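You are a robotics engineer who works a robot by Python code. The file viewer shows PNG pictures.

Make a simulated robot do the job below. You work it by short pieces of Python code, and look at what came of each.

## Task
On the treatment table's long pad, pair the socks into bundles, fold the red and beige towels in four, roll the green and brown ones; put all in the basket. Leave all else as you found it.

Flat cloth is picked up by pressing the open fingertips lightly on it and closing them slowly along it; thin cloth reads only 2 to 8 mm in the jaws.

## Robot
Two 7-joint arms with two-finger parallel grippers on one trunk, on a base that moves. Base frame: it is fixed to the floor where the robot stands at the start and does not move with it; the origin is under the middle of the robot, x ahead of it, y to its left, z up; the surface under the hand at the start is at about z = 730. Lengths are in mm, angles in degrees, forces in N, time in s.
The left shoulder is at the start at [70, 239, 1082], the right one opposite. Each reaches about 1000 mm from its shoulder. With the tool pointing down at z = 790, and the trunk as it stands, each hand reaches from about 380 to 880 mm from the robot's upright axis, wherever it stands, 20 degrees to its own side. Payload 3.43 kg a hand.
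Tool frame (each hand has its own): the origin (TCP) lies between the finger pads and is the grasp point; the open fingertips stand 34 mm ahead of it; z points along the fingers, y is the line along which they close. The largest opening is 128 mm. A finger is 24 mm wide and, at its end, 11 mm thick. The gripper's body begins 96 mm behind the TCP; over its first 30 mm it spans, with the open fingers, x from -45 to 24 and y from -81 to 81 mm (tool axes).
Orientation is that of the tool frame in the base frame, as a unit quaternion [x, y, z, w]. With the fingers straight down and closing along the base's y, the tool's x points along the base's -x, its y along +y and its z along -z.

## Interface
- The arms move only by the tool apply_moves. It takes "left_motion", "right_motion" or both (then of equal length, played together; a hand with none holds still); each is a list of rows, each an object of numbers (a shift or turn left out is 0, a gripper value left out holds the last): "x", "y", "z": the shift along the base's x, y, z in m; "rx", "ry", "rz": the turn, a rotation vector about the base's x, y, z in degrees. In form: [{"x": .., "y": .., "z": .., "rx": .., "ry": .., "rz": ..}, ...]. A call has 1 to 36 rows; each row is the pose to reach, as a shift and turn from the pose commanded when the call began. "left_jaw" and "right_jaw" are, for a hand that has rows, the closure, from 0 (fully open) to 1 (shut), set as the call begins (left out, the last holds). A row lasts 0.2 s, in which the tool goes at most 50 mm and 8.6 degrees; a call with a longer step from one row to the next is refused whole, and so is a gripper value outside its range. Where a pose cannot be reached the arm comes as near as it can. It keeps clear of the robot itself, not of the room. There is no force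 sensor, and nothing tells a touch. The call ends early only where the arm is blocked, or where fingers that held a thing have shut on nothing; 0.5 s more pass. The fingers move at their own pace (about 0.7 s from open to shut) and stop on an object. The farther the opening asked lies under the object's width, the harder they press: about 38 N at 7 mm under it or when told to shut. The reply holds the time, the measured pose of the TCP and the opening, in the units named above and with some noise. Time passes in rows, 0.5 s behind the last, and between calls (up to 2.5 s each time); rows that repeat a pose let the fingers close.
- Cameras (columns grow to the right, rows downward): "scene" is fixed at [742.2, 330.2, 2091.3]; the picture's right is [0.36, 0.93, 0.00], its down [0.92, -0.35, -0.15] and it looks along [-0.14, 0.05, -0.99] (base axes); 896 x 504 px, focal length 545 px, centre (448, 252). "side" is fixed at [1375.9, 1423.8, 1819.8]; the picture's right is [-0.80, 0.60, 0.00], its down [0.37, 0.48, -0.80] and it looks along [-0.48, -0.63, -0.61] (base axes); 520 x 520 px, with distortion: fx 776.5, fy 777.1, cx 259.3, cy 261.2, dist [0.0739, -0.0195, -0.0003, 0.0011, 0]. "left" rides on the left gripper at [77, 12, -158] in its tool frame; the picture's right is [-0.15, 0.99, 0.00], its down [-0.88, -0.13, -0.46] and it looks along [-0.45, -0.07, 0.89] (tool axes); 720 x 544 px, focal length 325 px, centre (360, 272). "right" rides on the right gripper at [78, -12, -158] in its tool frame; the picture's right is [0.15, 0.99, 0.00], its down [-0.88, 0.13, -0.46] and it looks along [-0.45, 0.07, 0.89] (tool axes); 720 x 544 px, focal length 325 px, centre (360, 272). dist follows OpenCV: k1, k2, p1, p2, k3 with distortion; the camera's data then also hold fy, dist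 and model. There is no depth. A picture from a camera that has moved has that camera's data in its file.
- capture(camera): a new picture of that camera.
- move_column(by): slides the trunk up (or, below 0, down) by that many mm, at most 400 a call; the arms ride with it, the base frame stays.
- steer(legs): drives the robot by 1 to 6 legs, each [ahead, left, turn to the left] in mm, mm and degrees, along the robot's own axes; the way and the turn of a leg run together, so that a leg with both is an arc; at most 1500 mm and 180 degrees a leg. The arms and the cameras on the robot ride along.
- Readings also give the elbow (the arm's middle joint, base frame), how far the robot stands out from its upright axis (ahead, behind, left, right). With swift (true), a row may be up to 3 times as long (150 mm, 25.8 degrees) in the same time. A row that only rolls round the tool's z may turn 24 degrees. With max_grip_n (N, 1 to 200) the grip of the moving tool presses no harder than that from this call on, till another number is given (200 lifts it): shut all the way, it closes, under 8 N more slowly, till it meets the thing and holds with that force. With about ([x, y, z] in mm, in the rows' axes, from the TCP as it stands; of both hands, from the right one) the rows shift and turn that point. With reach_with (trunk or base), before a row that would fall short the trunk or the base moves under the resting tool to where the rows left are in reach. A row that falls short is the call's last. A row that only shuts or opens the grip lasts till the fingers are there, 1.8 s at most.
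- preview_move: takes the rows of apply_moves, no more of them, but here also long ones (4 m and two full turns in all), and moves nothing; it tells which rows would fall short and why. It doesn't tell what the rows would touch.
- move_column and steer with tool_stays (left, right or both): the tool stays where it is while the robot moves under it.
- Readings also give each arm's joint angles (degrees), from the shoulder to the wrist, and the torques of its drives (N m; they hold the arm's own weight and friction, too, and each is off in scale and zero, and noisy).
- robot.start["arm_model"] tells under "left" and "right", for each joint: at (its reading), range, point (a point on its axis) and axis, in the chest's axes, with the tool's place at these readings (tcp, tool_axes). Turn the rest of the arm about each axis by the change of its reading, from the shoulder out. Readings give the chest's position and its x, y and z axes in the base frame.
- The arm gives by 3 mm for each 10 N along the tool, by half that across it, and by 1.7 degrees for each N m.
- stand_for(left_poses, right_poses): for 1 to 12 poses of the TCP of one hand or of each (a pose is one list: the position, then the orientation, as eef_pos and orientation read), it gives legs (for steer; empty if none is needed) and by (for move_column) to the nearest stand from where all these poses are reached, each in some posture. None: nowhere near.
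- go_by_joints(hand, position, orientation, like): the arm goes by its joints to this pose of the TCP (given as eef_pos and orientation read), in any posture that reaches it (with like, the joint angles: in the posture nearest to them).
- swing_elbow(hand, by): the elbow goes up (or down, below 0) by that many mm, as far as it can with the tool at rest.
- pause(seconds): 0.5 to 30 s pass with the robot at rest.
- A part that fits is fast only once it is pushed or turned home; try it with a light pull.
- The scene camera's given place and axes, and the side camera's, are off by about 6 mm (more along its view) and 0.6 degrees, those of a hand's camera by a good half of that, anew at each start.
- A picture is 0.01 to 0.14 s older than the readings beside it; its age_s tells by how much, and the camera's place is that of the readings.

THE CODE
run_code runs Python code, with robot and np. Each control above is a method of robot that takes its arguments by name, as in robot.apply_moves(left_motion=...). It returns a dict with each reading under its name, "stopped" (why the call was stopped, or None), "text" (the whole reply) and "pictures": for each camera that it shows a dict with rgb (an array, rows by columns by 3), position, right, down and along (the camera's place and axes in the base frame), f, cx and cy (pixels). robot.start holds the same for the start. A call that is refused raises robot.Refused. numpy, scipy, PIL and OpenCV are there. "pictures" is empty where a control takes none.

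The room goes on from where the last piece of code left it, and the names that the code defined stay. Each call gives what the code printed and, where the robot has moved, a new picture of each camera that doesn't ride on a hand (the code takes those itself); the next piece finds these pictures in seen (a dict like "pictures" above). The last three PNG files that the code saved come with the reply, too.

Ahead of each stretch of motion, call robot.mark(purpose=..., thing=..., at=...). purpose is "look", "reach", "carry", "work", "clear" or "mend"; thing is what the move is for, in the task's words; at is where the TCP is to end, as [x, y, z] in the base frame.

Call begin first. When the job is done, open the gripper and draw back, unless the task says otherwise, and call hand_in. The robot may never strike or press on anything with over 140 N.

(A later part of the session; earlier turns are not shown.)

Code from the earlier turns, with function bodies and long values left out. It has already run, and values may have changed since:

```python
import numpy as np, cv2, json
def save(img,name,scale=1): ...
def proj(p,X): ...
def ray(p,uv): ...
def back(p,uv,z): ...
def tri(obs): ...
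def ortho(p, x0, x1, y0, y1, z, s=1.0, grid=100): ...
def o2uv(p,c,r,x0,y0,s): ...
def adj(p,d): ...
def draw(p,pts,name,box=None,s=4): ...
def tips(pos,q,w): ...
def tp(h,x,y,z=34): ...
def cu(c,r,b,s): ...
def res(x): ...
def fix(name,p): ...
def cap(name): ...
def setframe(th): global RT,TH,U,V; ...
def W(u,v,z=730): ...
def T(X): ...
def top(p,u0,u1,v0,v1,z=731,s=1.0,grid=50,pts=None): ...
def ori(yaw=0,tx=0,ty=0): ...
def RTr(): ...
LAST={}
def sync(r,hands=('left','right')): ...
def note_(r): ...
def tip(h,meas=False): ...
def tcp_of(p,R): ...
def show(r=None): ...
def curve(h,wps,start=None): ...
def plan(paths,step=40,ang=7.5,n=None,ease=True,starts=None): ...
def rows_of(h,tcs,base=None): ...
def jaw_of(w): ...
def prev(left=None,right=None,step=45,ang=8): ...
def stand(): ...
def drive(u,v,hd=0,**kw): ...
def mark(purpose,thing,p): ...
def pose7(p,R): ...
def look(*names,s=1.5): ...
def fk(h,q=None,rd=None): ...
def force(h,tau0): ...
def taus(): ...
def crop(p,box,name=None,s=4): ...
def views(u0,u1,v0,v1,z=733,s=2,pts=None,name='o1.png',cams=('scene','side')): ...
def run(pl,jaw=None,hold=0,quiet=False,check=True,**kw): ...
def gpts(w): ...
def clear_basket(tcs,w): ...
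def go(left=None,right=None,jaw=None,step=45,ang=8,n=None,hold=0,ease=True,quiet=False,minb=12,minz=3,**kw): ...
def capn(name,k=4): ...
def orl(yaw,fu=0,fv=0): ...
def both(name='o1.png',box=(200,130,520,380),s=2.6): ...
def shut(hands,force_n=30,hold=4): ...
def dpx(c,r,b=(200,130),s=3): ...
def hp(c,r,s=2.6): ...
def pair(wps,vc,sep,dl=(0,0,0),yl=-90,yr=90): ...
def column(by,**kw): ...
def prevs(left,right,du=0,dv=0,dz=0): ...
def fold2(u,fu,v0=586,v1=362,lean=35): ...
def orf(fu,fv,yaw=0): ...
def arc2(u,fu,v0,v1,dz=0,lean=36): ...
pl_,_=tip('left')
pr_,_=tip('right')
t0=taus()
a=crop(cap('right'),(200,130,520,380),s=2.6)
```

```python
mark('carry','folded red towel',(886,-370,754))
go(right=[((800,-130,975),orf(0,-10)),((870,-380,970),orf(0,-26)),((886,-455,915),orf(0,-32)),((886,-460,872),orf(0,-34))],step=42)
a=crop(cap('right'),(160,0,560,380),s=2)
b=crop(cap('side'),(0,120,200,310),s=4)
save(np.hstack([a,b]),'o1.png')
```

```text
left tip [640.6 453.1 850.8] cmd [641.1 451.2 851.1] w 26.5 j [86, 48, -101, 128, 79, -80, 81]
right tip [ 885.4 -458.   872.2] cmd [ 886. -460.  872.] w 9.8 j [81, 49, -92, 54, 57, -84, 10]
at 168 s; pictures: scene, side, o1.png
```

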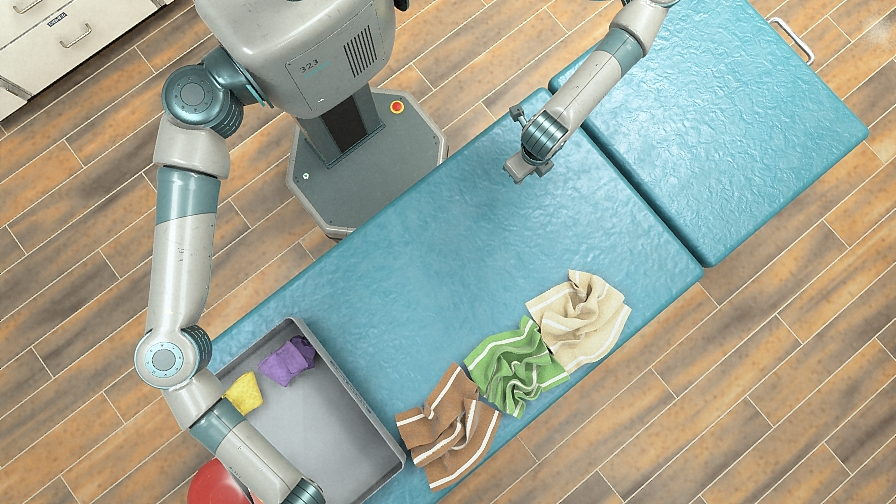

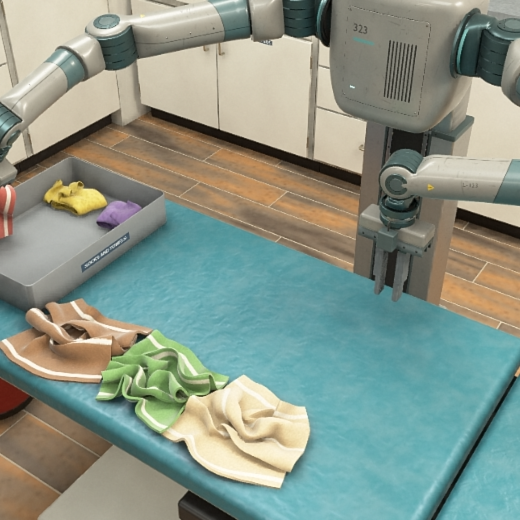

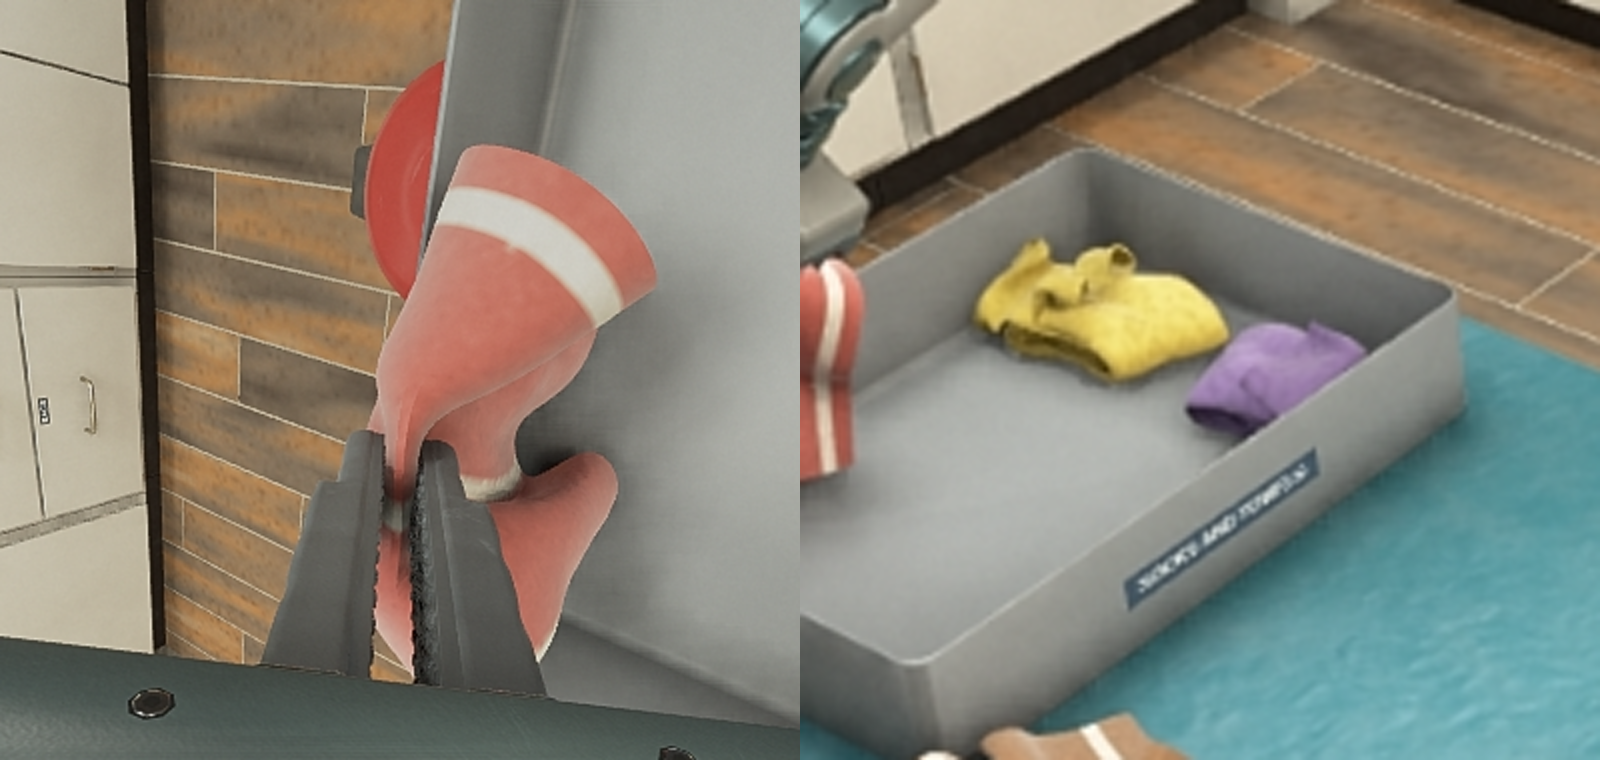

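```python
go(right=[((886,-448,853),orf(0,-34)),((886,-418,828),orf(0,-35)),((886,-384,790),orf(0,-35)),((886,-358,755),orf(0,-34))],step=20)
R1=cap('right'); a=crop(R1,(100,0,600,380),s=2)
b=crop(cap('side'),(0,120,200,310),s=4)
save(np.hstack([a,b]),'o1.png')
```

```text
left tip [640.7 453.4 850.7] cmd [641.1 451.2 851.1] w 26.5 j [86, 48, -101, 128, 79, -80, 81]
right tip [ 885.5 -354.6  756.2] cmd [ 886. -358.  755.] w 9.8 j [72, 42, -94, 57, 54, -82, 25]
at 172 s; pictures: scene, side, o1.png
```

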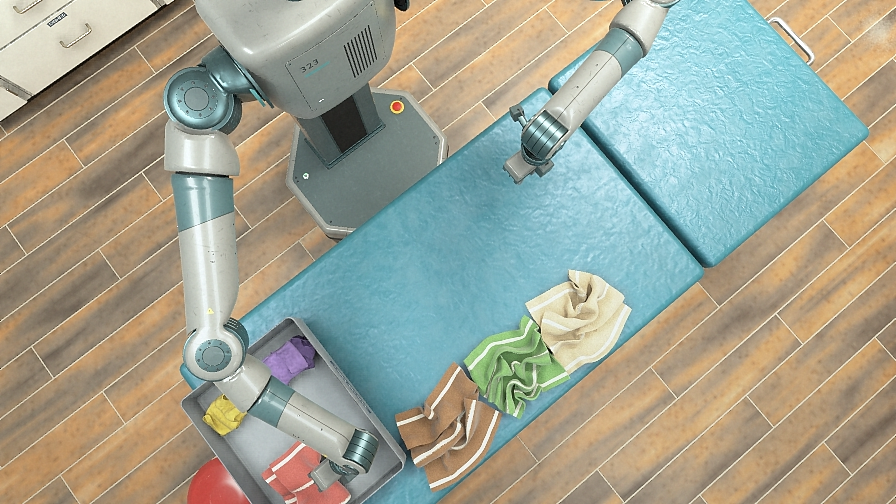

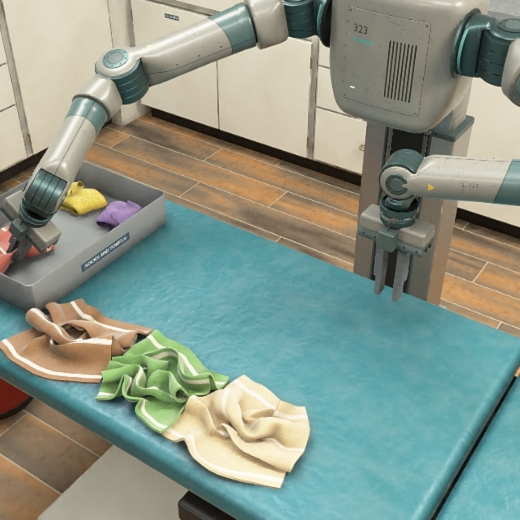

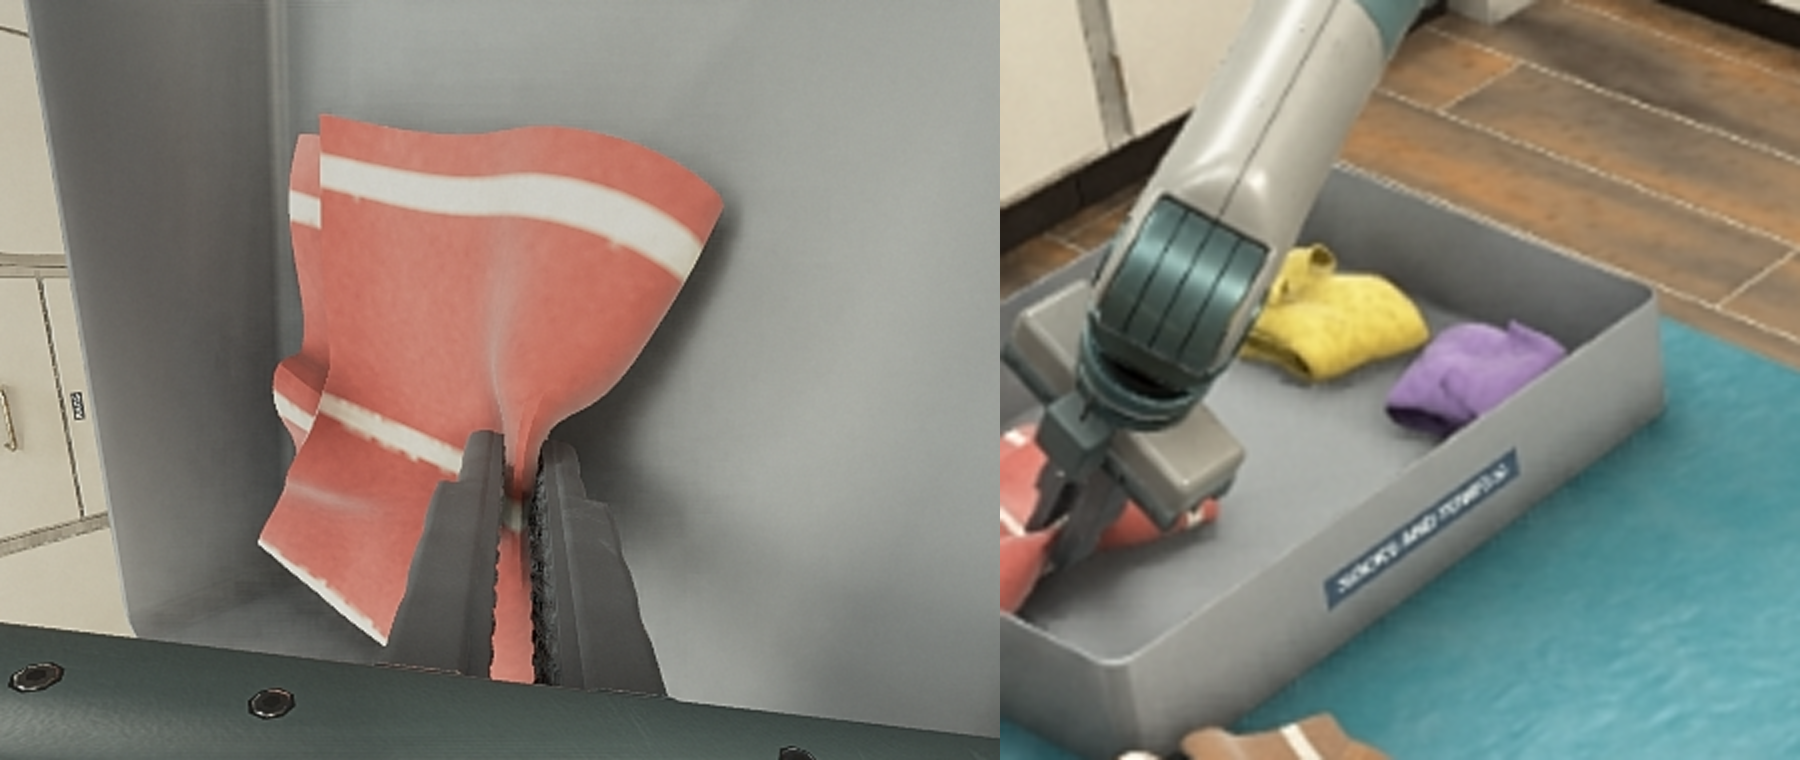

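```python
mark('clear','folded red towel',(870,-330,870))
go(right=[((886,-356,757),orf(0,-32))],n=1,jaw={'right':36},quiet=True)
go(right=[((886,-340,780),orf(0,-26)),((885,-335,830),orf(3,-18)),((875,-320,880),orf(8,-10,10))],step=35)
R1=cap('right'); save(R1['rgb'][:400],'right.png',1.5)
save(np.hstack([top(R1,720,1020,-520,-160,742,2.4),top(cap('scene'),720,1020,-520,-160,742,2.4)]),'o1.png')
```

```text
left tip [640.9 453.1 850.6] cmd [641.1 451.2 851.1] w 26.5 j [86, 48, -101, 128, 79, -80, 81]
right tip [ 874.9 -317.2  881.1] cmd [ 875. -320.  880.] w 35.9 j [79, 57, -82, 75, 72, -82, 9]
at 175 s; pictures: scene, side, right.png, o1.png
```

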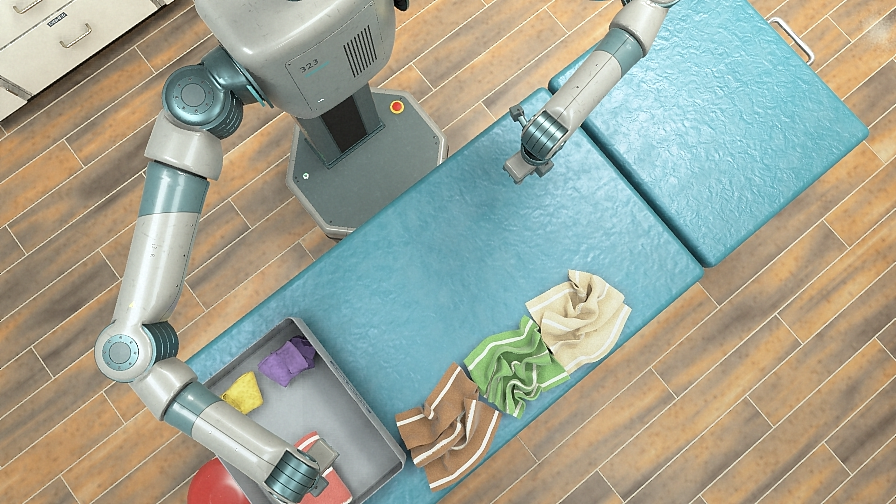

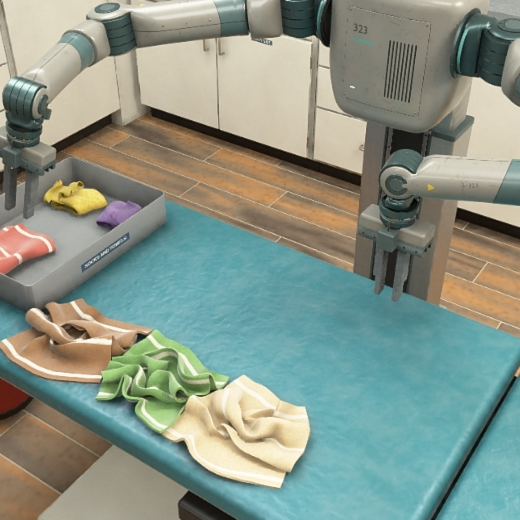

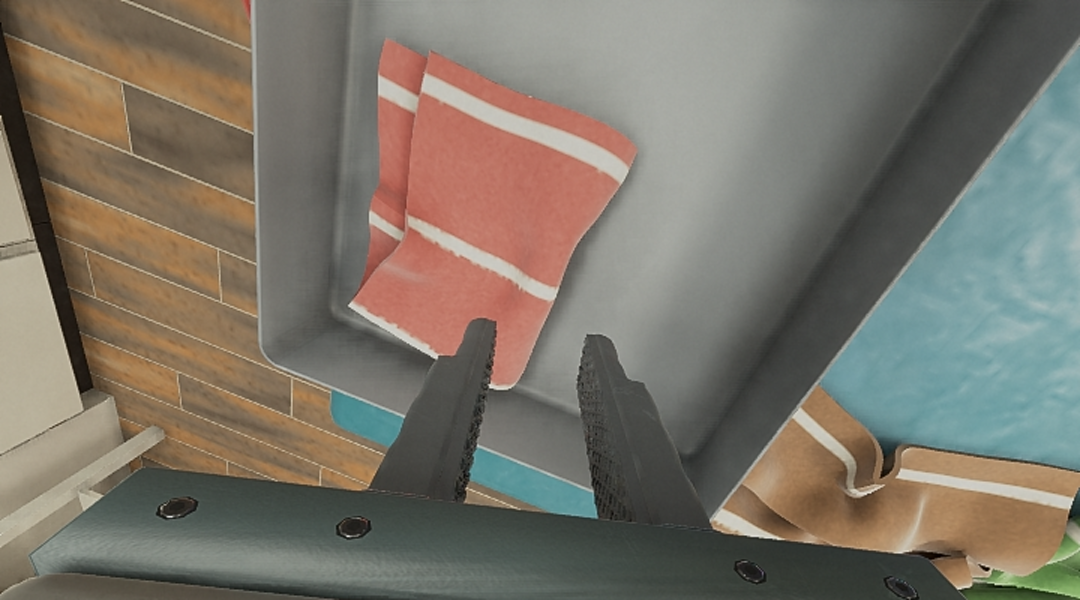

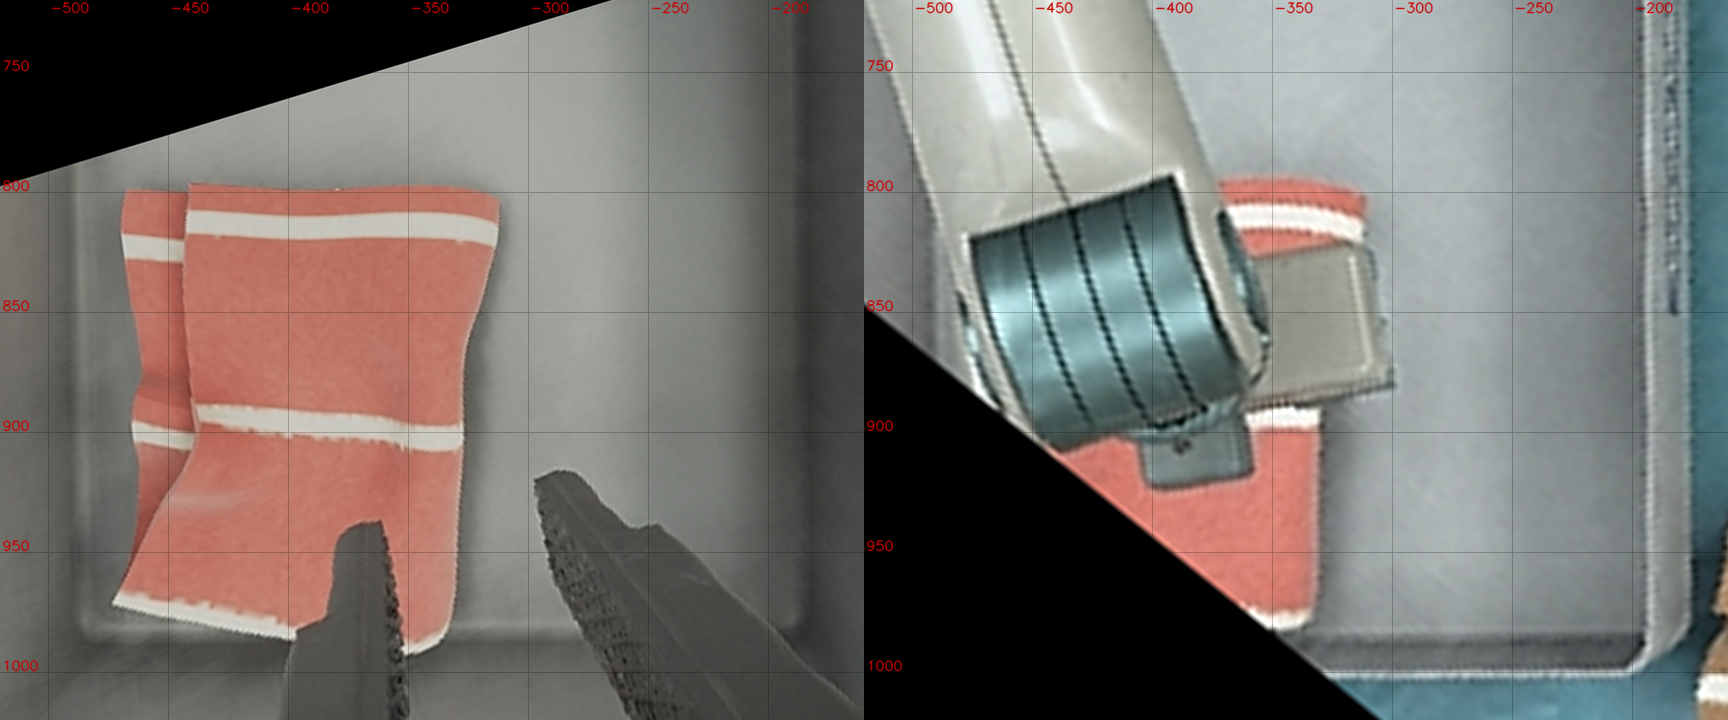

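```python
mark('reach','beige towel corners',(895,360,733))
go(right=[((840,-120,880),orl(35,6)),((860,200,850),orl(70,5,6)),((890,294,790),orl(83,4,10))],
   left=[((700,455,850),orl(-12)),((840,440,835),orl(-40,2,-4)),((897,424,790),orl(-53,4,-8))],jaw={'left':40,'right':40})
pp=look('left','right')
save(np.hstack([top(pp['right'],830,1010,220,400,734,4,25),top(pp['left'],830,1010,330,510,734,4,25)]),'o1.png')
```

```text
left tip [896.5 426.5 789.7] cmd [897. 424. 790.] w 40.6 j [80, 31, -97, 76, 88, -68, -9]
right tip [890.1 297.  791.1] cmd [890. 294. 790.] w 39.8 j [74, 6, -86, 64, 76, -74, -26]
at 180 s; pictures: scene, side, left.png, right.png, o1.png
```

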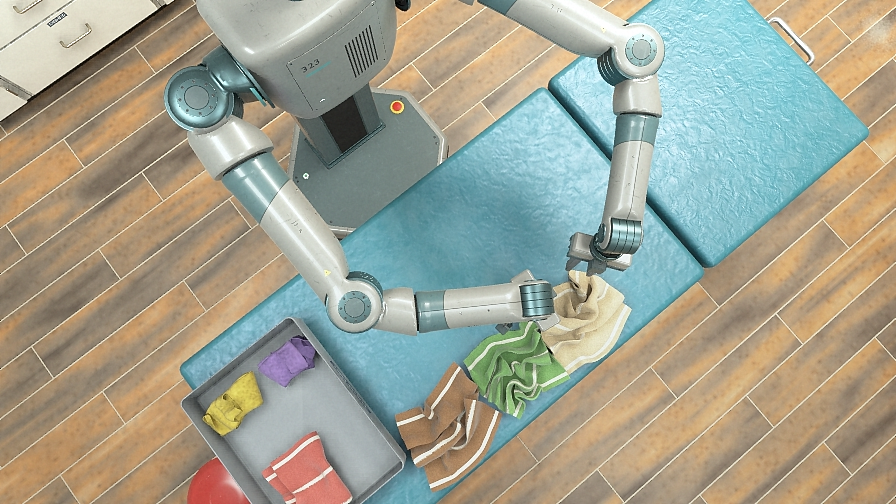

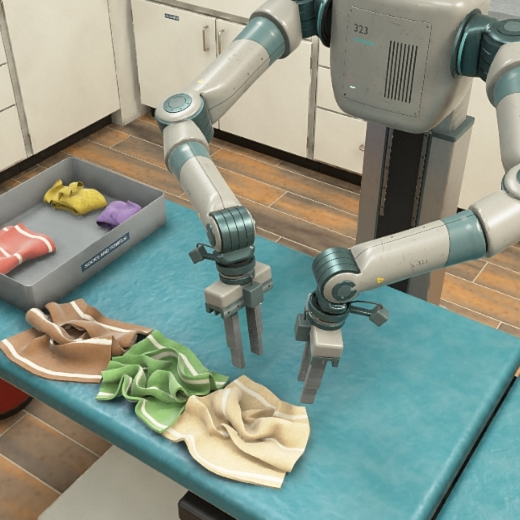

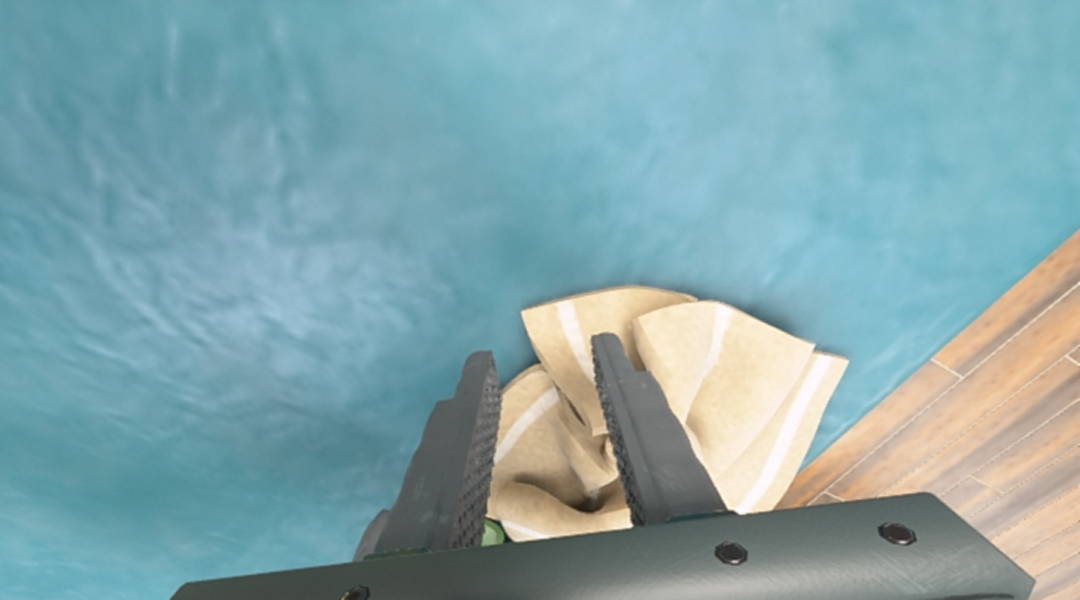

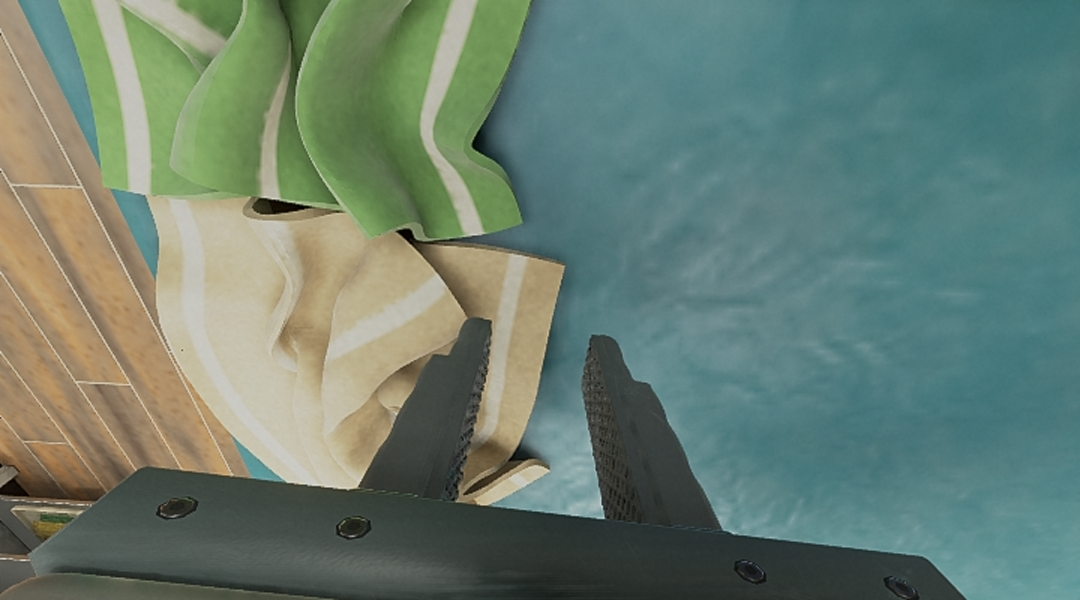

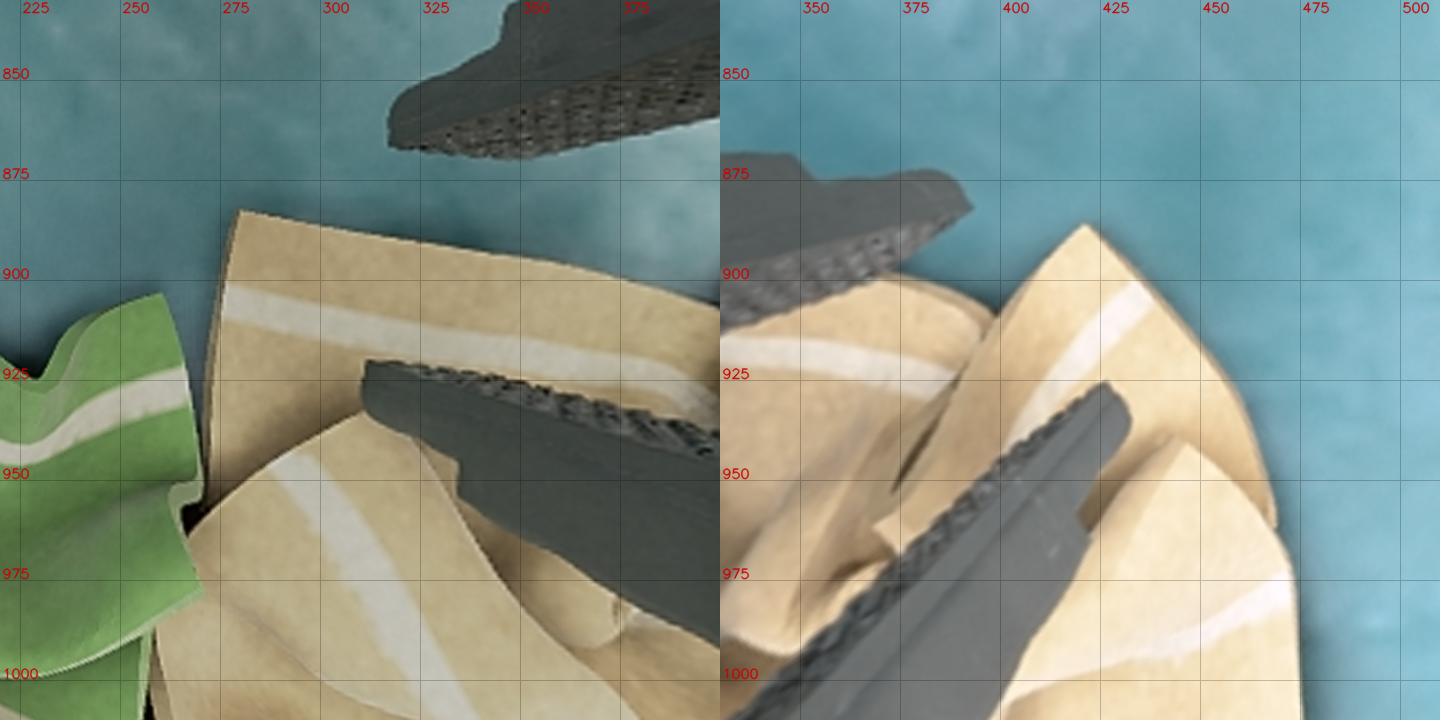

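```python
sync(LAST)
oR=orl(82,5.6,9.3); oL=orl(-44,8.6,-2.6)
go(left=[((899,415,762),oL),((902.5,416.8,744),None)],right=[((890,295,762),oR),((893,294.5,744),None)],step=25,quiet=True)
t0=taus()
go(left=[((903.7,417.8,731),None)],right=[((895,294.4,731.3),None)],n=2)
for h in t0: print(h,force(h,t0[h])[0])
both('o2.png')
shut(['left','right'])
both()
```

```text
left tip [903.4 417.6 733. ] cmd [903.7 417.8 731. ] w 40.6 j [78, 27, -101, 74, 78, -63, 7]
right tip [894.2 294.8 733.7] cmd [895.  294.4 731.3] w 39.8 j [70, 5, -87, 59, 73, -70, -27]
left [ 1.9 -0.7  2.5]
right [-0.5 -0.3  1.7]
left tip [904.4 418.  733.8] cmd [903.7 417.8 731. ] w 3.9 j [78, 27, -102, 74, 78, -63, 7]
right tip [895.  294.5 734.1] cmd [895.  294.4 731.3] w 3.5 j [70, 5, -87, 59, 73, -70, -27]
at 184 s; pictures: scene, side, o2.png, o1.png
```

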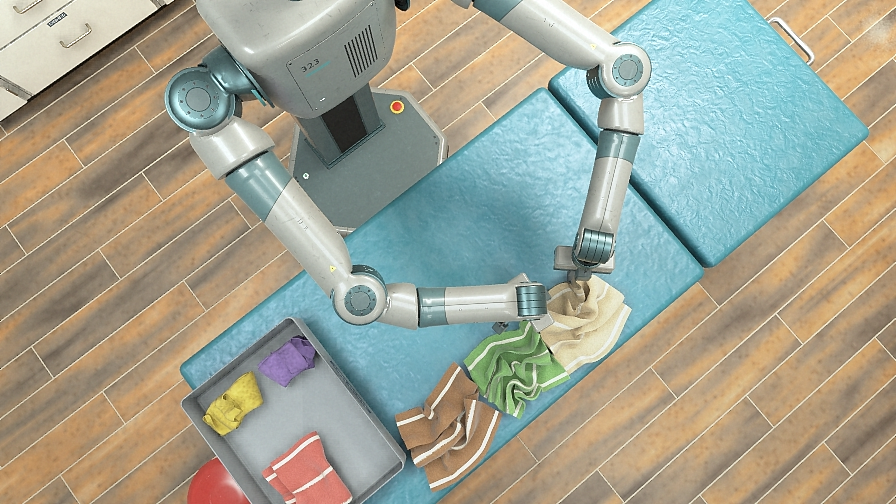

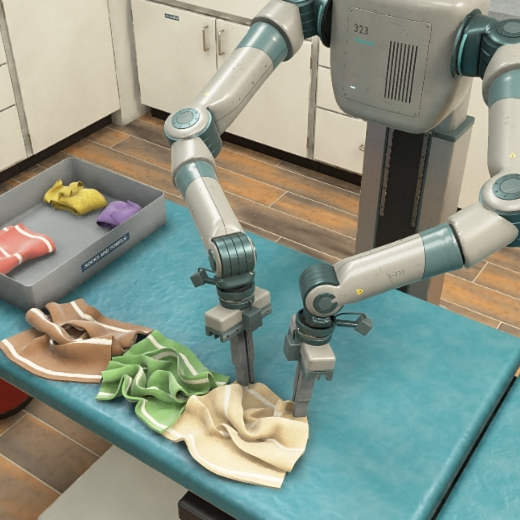

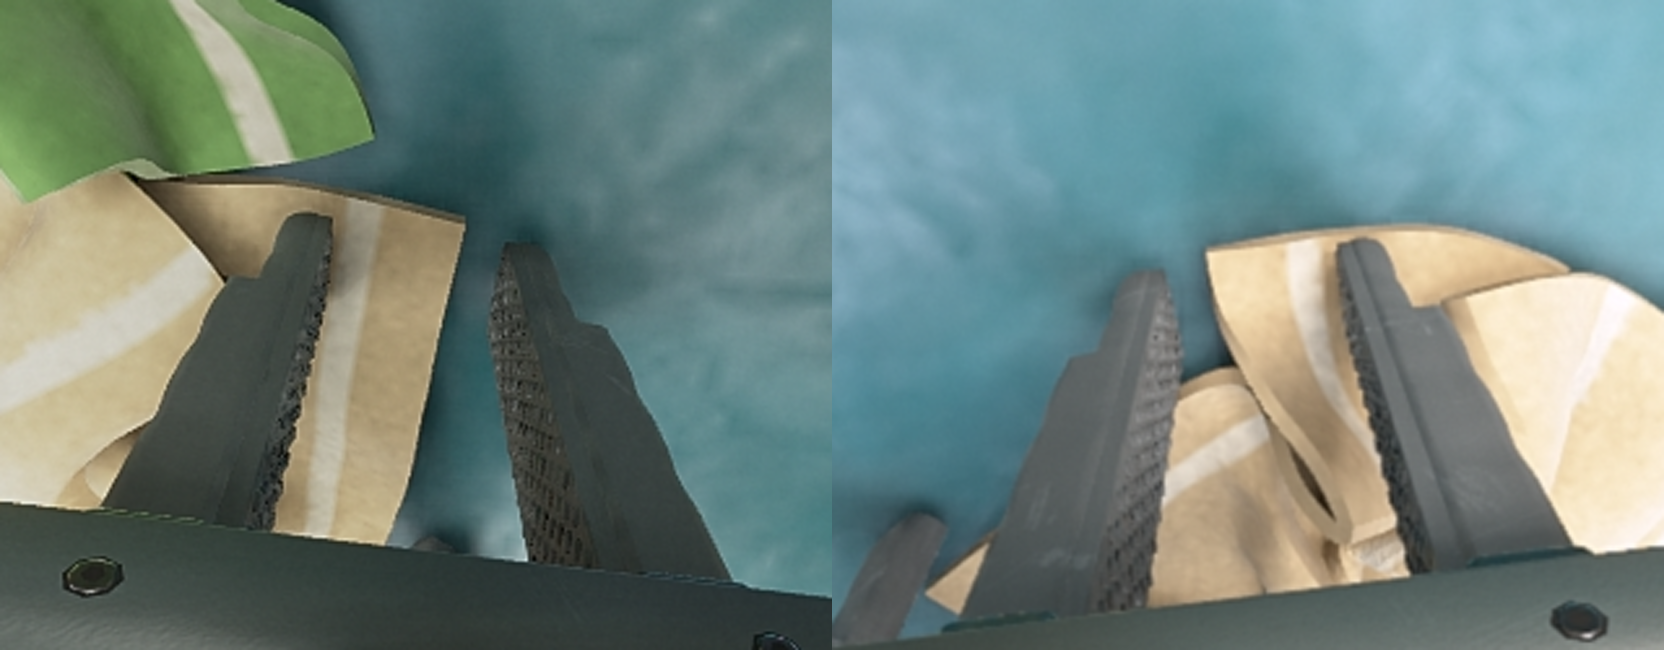

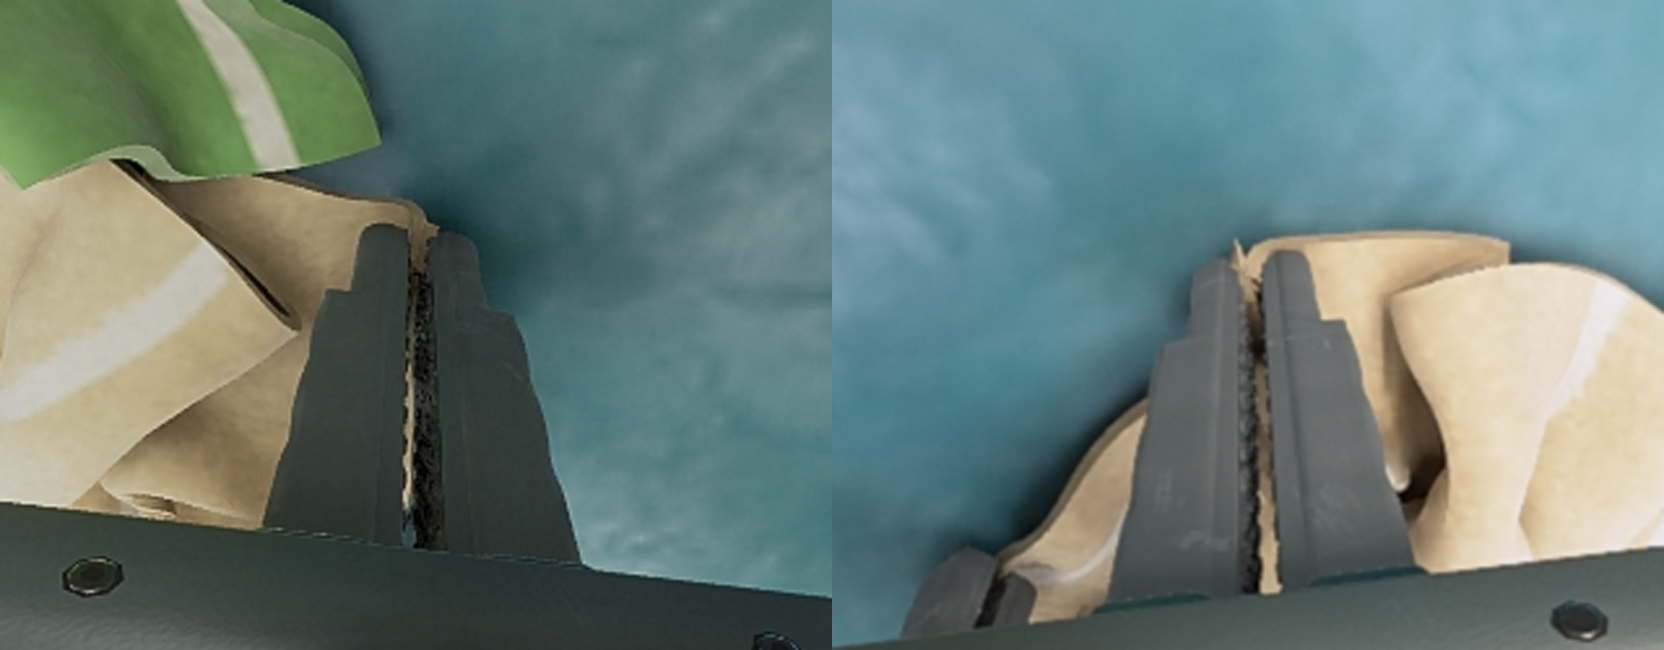

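```python
mark('work','beige towel: shake out and spread',(615,235,1110))
go(left=[((885,465,790),orl(-62,10,-2)),((820,492,900),orl(-90,20)),((720,470,1060),orl(-90,28)),((640,380,1112),orl(-90,22)),((612,346,1110),orl(-90,18))],
   right=[((880,297,790),orl(85,8,5)),((820,284,900),orl(90,20)),((720,254,1060),orl(90,28)),((640,160,1112),orl(90,22)),((612,124,1110),orl(90,18))],step=35)
both()
crop(cap('side'),(130,60,420,400),'d.png',3);
```

```text
left tip [ 612.1  345.8 1109.8] cmd [ 612.  346. 1110.] w 3.9 j [119, 32, -90, 138, 100, -87, 15]
right tip [ 611.9  123.6 1109.6] cmd [ 612.  124. 1110.] w 3.5 j [109, 33, -78, 139, 100, -97, 17]
at 190 s; pictures: scene, side, o1.png, d.png
```

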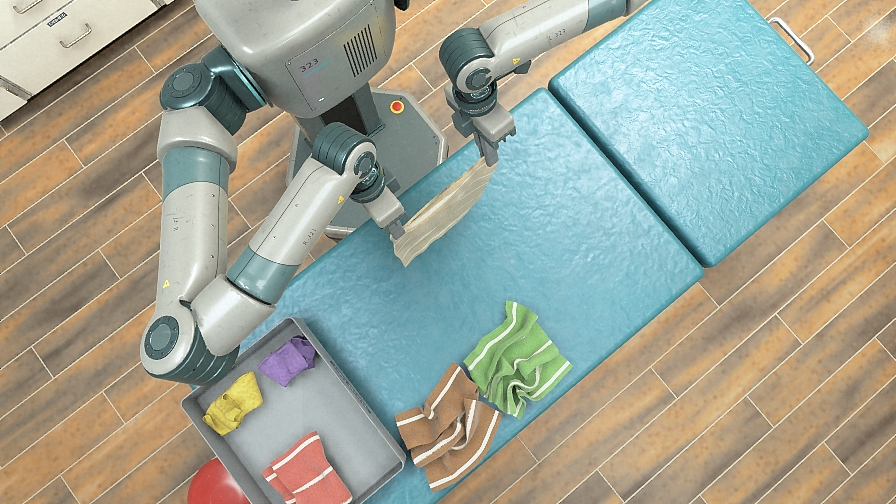

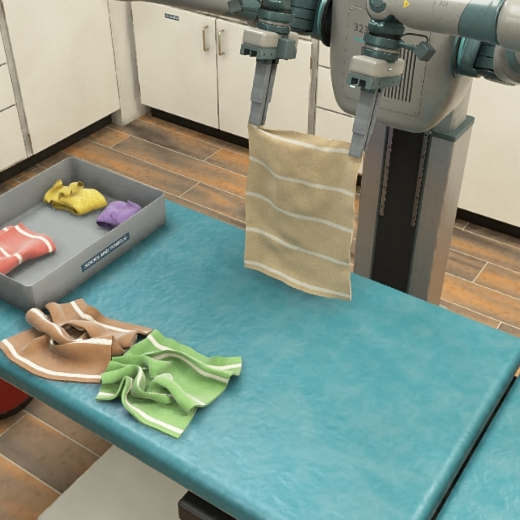

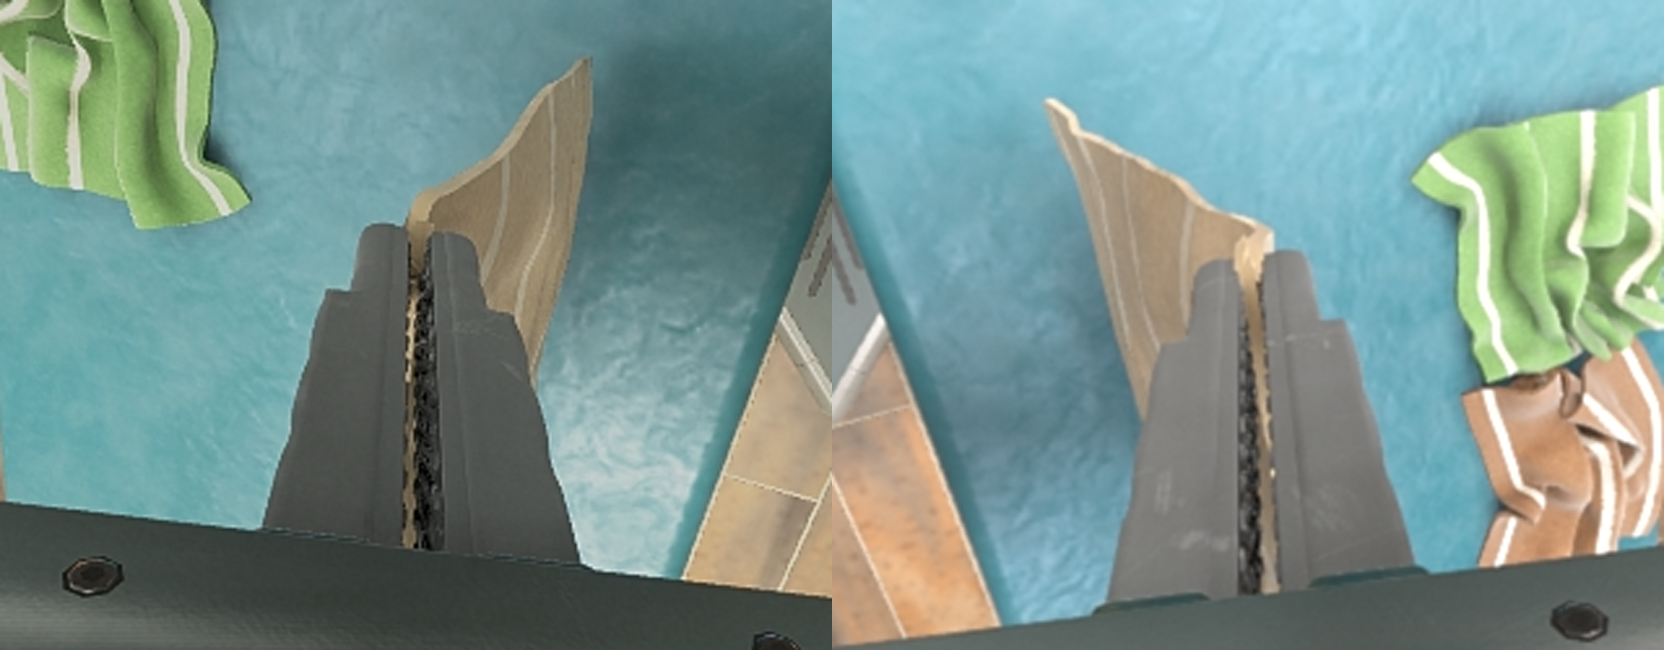

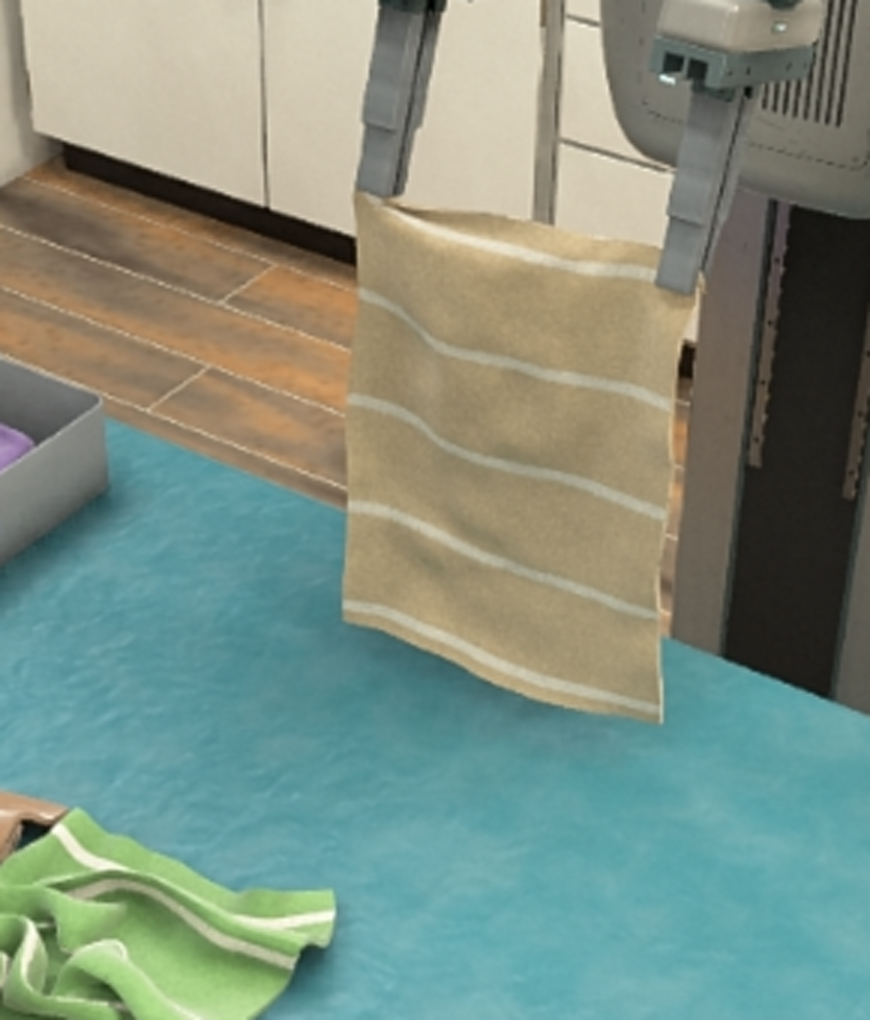

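```python
D1=cap('side'); R1=cap('right'); L1=cap('left')
for a,b in[((343,622),(590,57)),((358,293),(507,158))]:
    X,e=tri([(D1,dpx(*a,b=(130,60))),(R1,hp(*b))]); print(T(X),e)
for a,b in[((662,723),(1045-832,101)),((670,407),(1190-832,203))]:
    X,e=tri([(D1,dpx(*a,b=(130,60))),(L1,hp(*b))]); print(T(X),e)
views(760,1130,-200,350,735,2.2)
```

```text
[622.2 100.6 751.6] [array([ 1.1, -0. ]), array([-0.6, -1.5])]
[ 610.9  107.5 1029.3] [array([ 0.9, -0.1]), array([-0.9, -2. ])]
[598.1 356.1 757.8] [array([0.1, 0. ]), array([0. , 0.1])]
[ 617.4  350.1 1028.1] [array([0.2, 0.1]), array([0.2, 0.4])]
at 193 s; pictures: none, as the robot has not moved
```

View /workdir/runs/start0/o1.png

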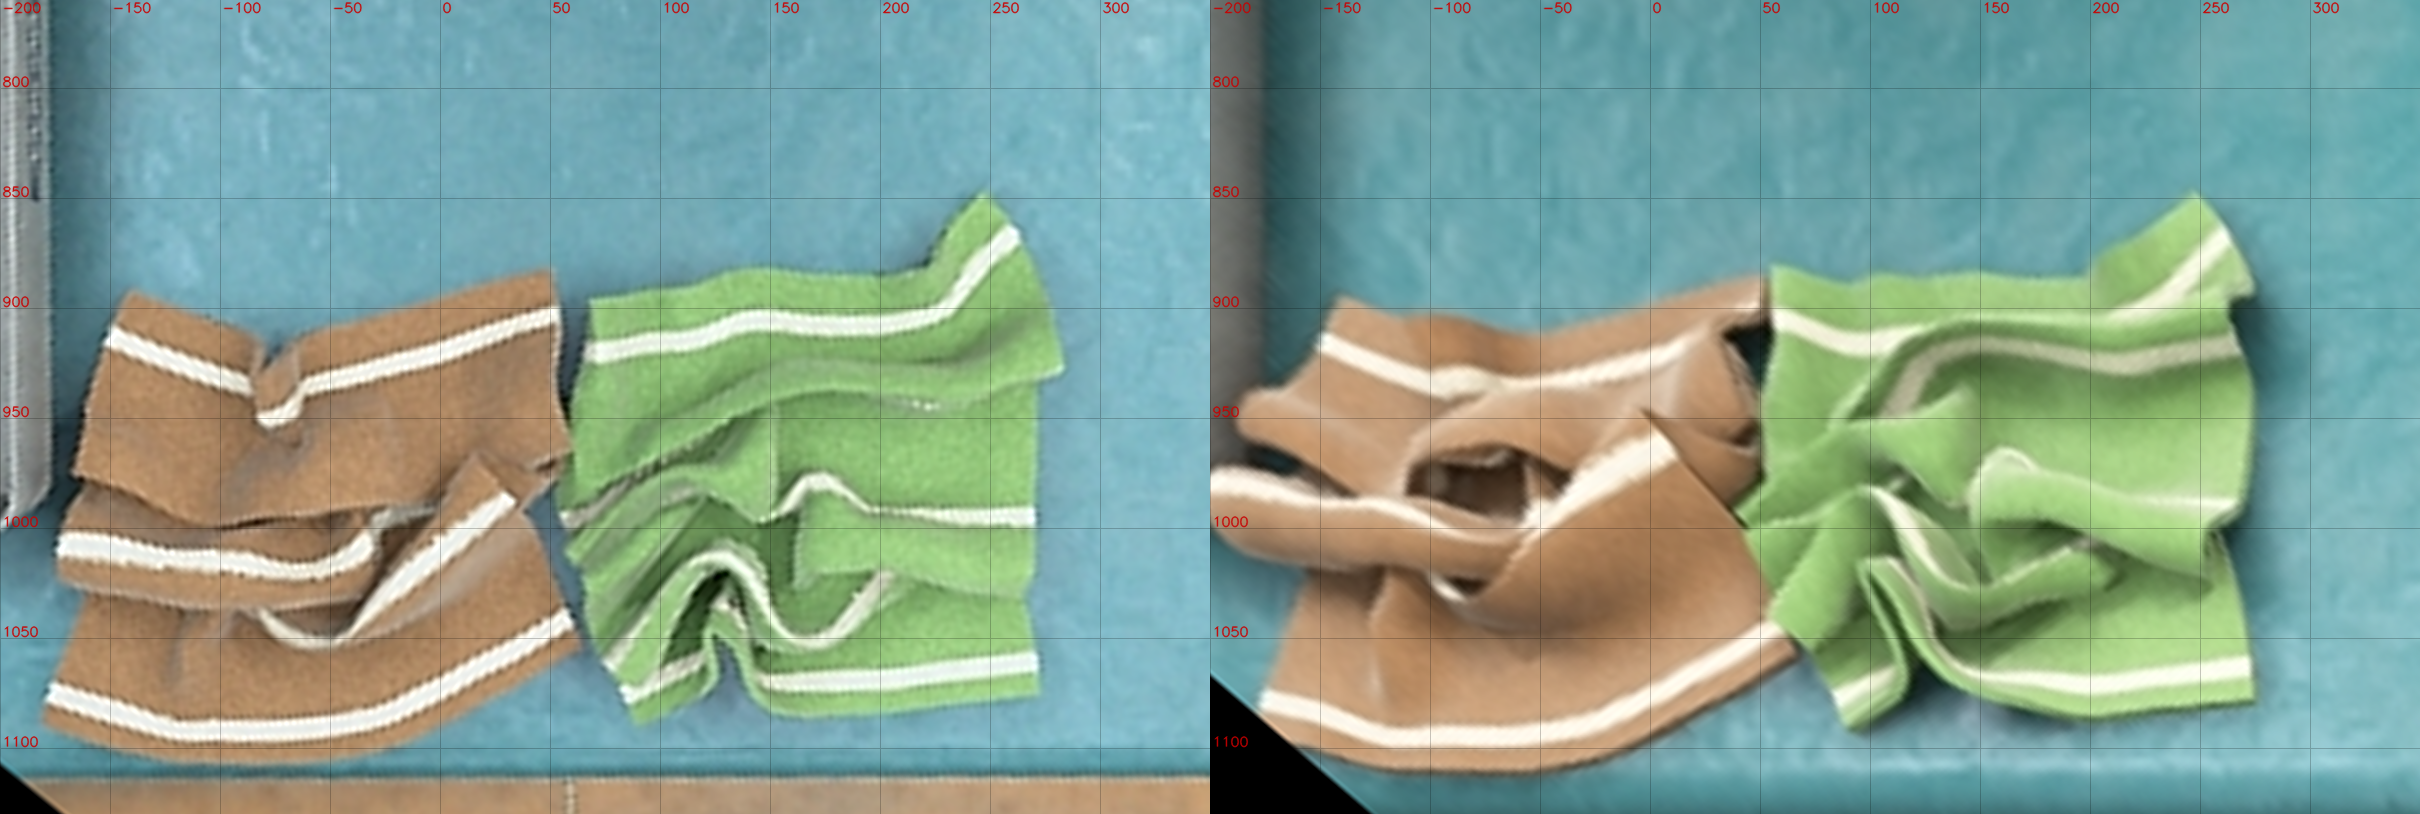

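```python
mark('work','beige towel: first fold',(830,235,892))
B=pair([(618,1092,18),(645,1072,20),(680,1043,22),(755,970,26),(830,892,30)],235,229,(0,0,-2))
go(**B,step=30)
views(540,900,60,420,733,2.4,name='o2.png')
save(np.hstack([top(cap('right'),580,800,60,240,733,3.5,25),top(cap('left'),580,800,240,420,733,3.5,25)]),'o1.png')
```

```text
left tip [829.3 348.4 889.2] cmd [830.  349.5 890. ] w 3.9 j [93, 30, -108, 115, 54, -73, 4]
right tip [828.5 121.3 891.8] cmd [830.  120.5 892. ] w 3.5 j [85, 33, -97, 116, 52, -80, -2]
at 196 s; pictures: scene, side, o2.png, o1.png
```

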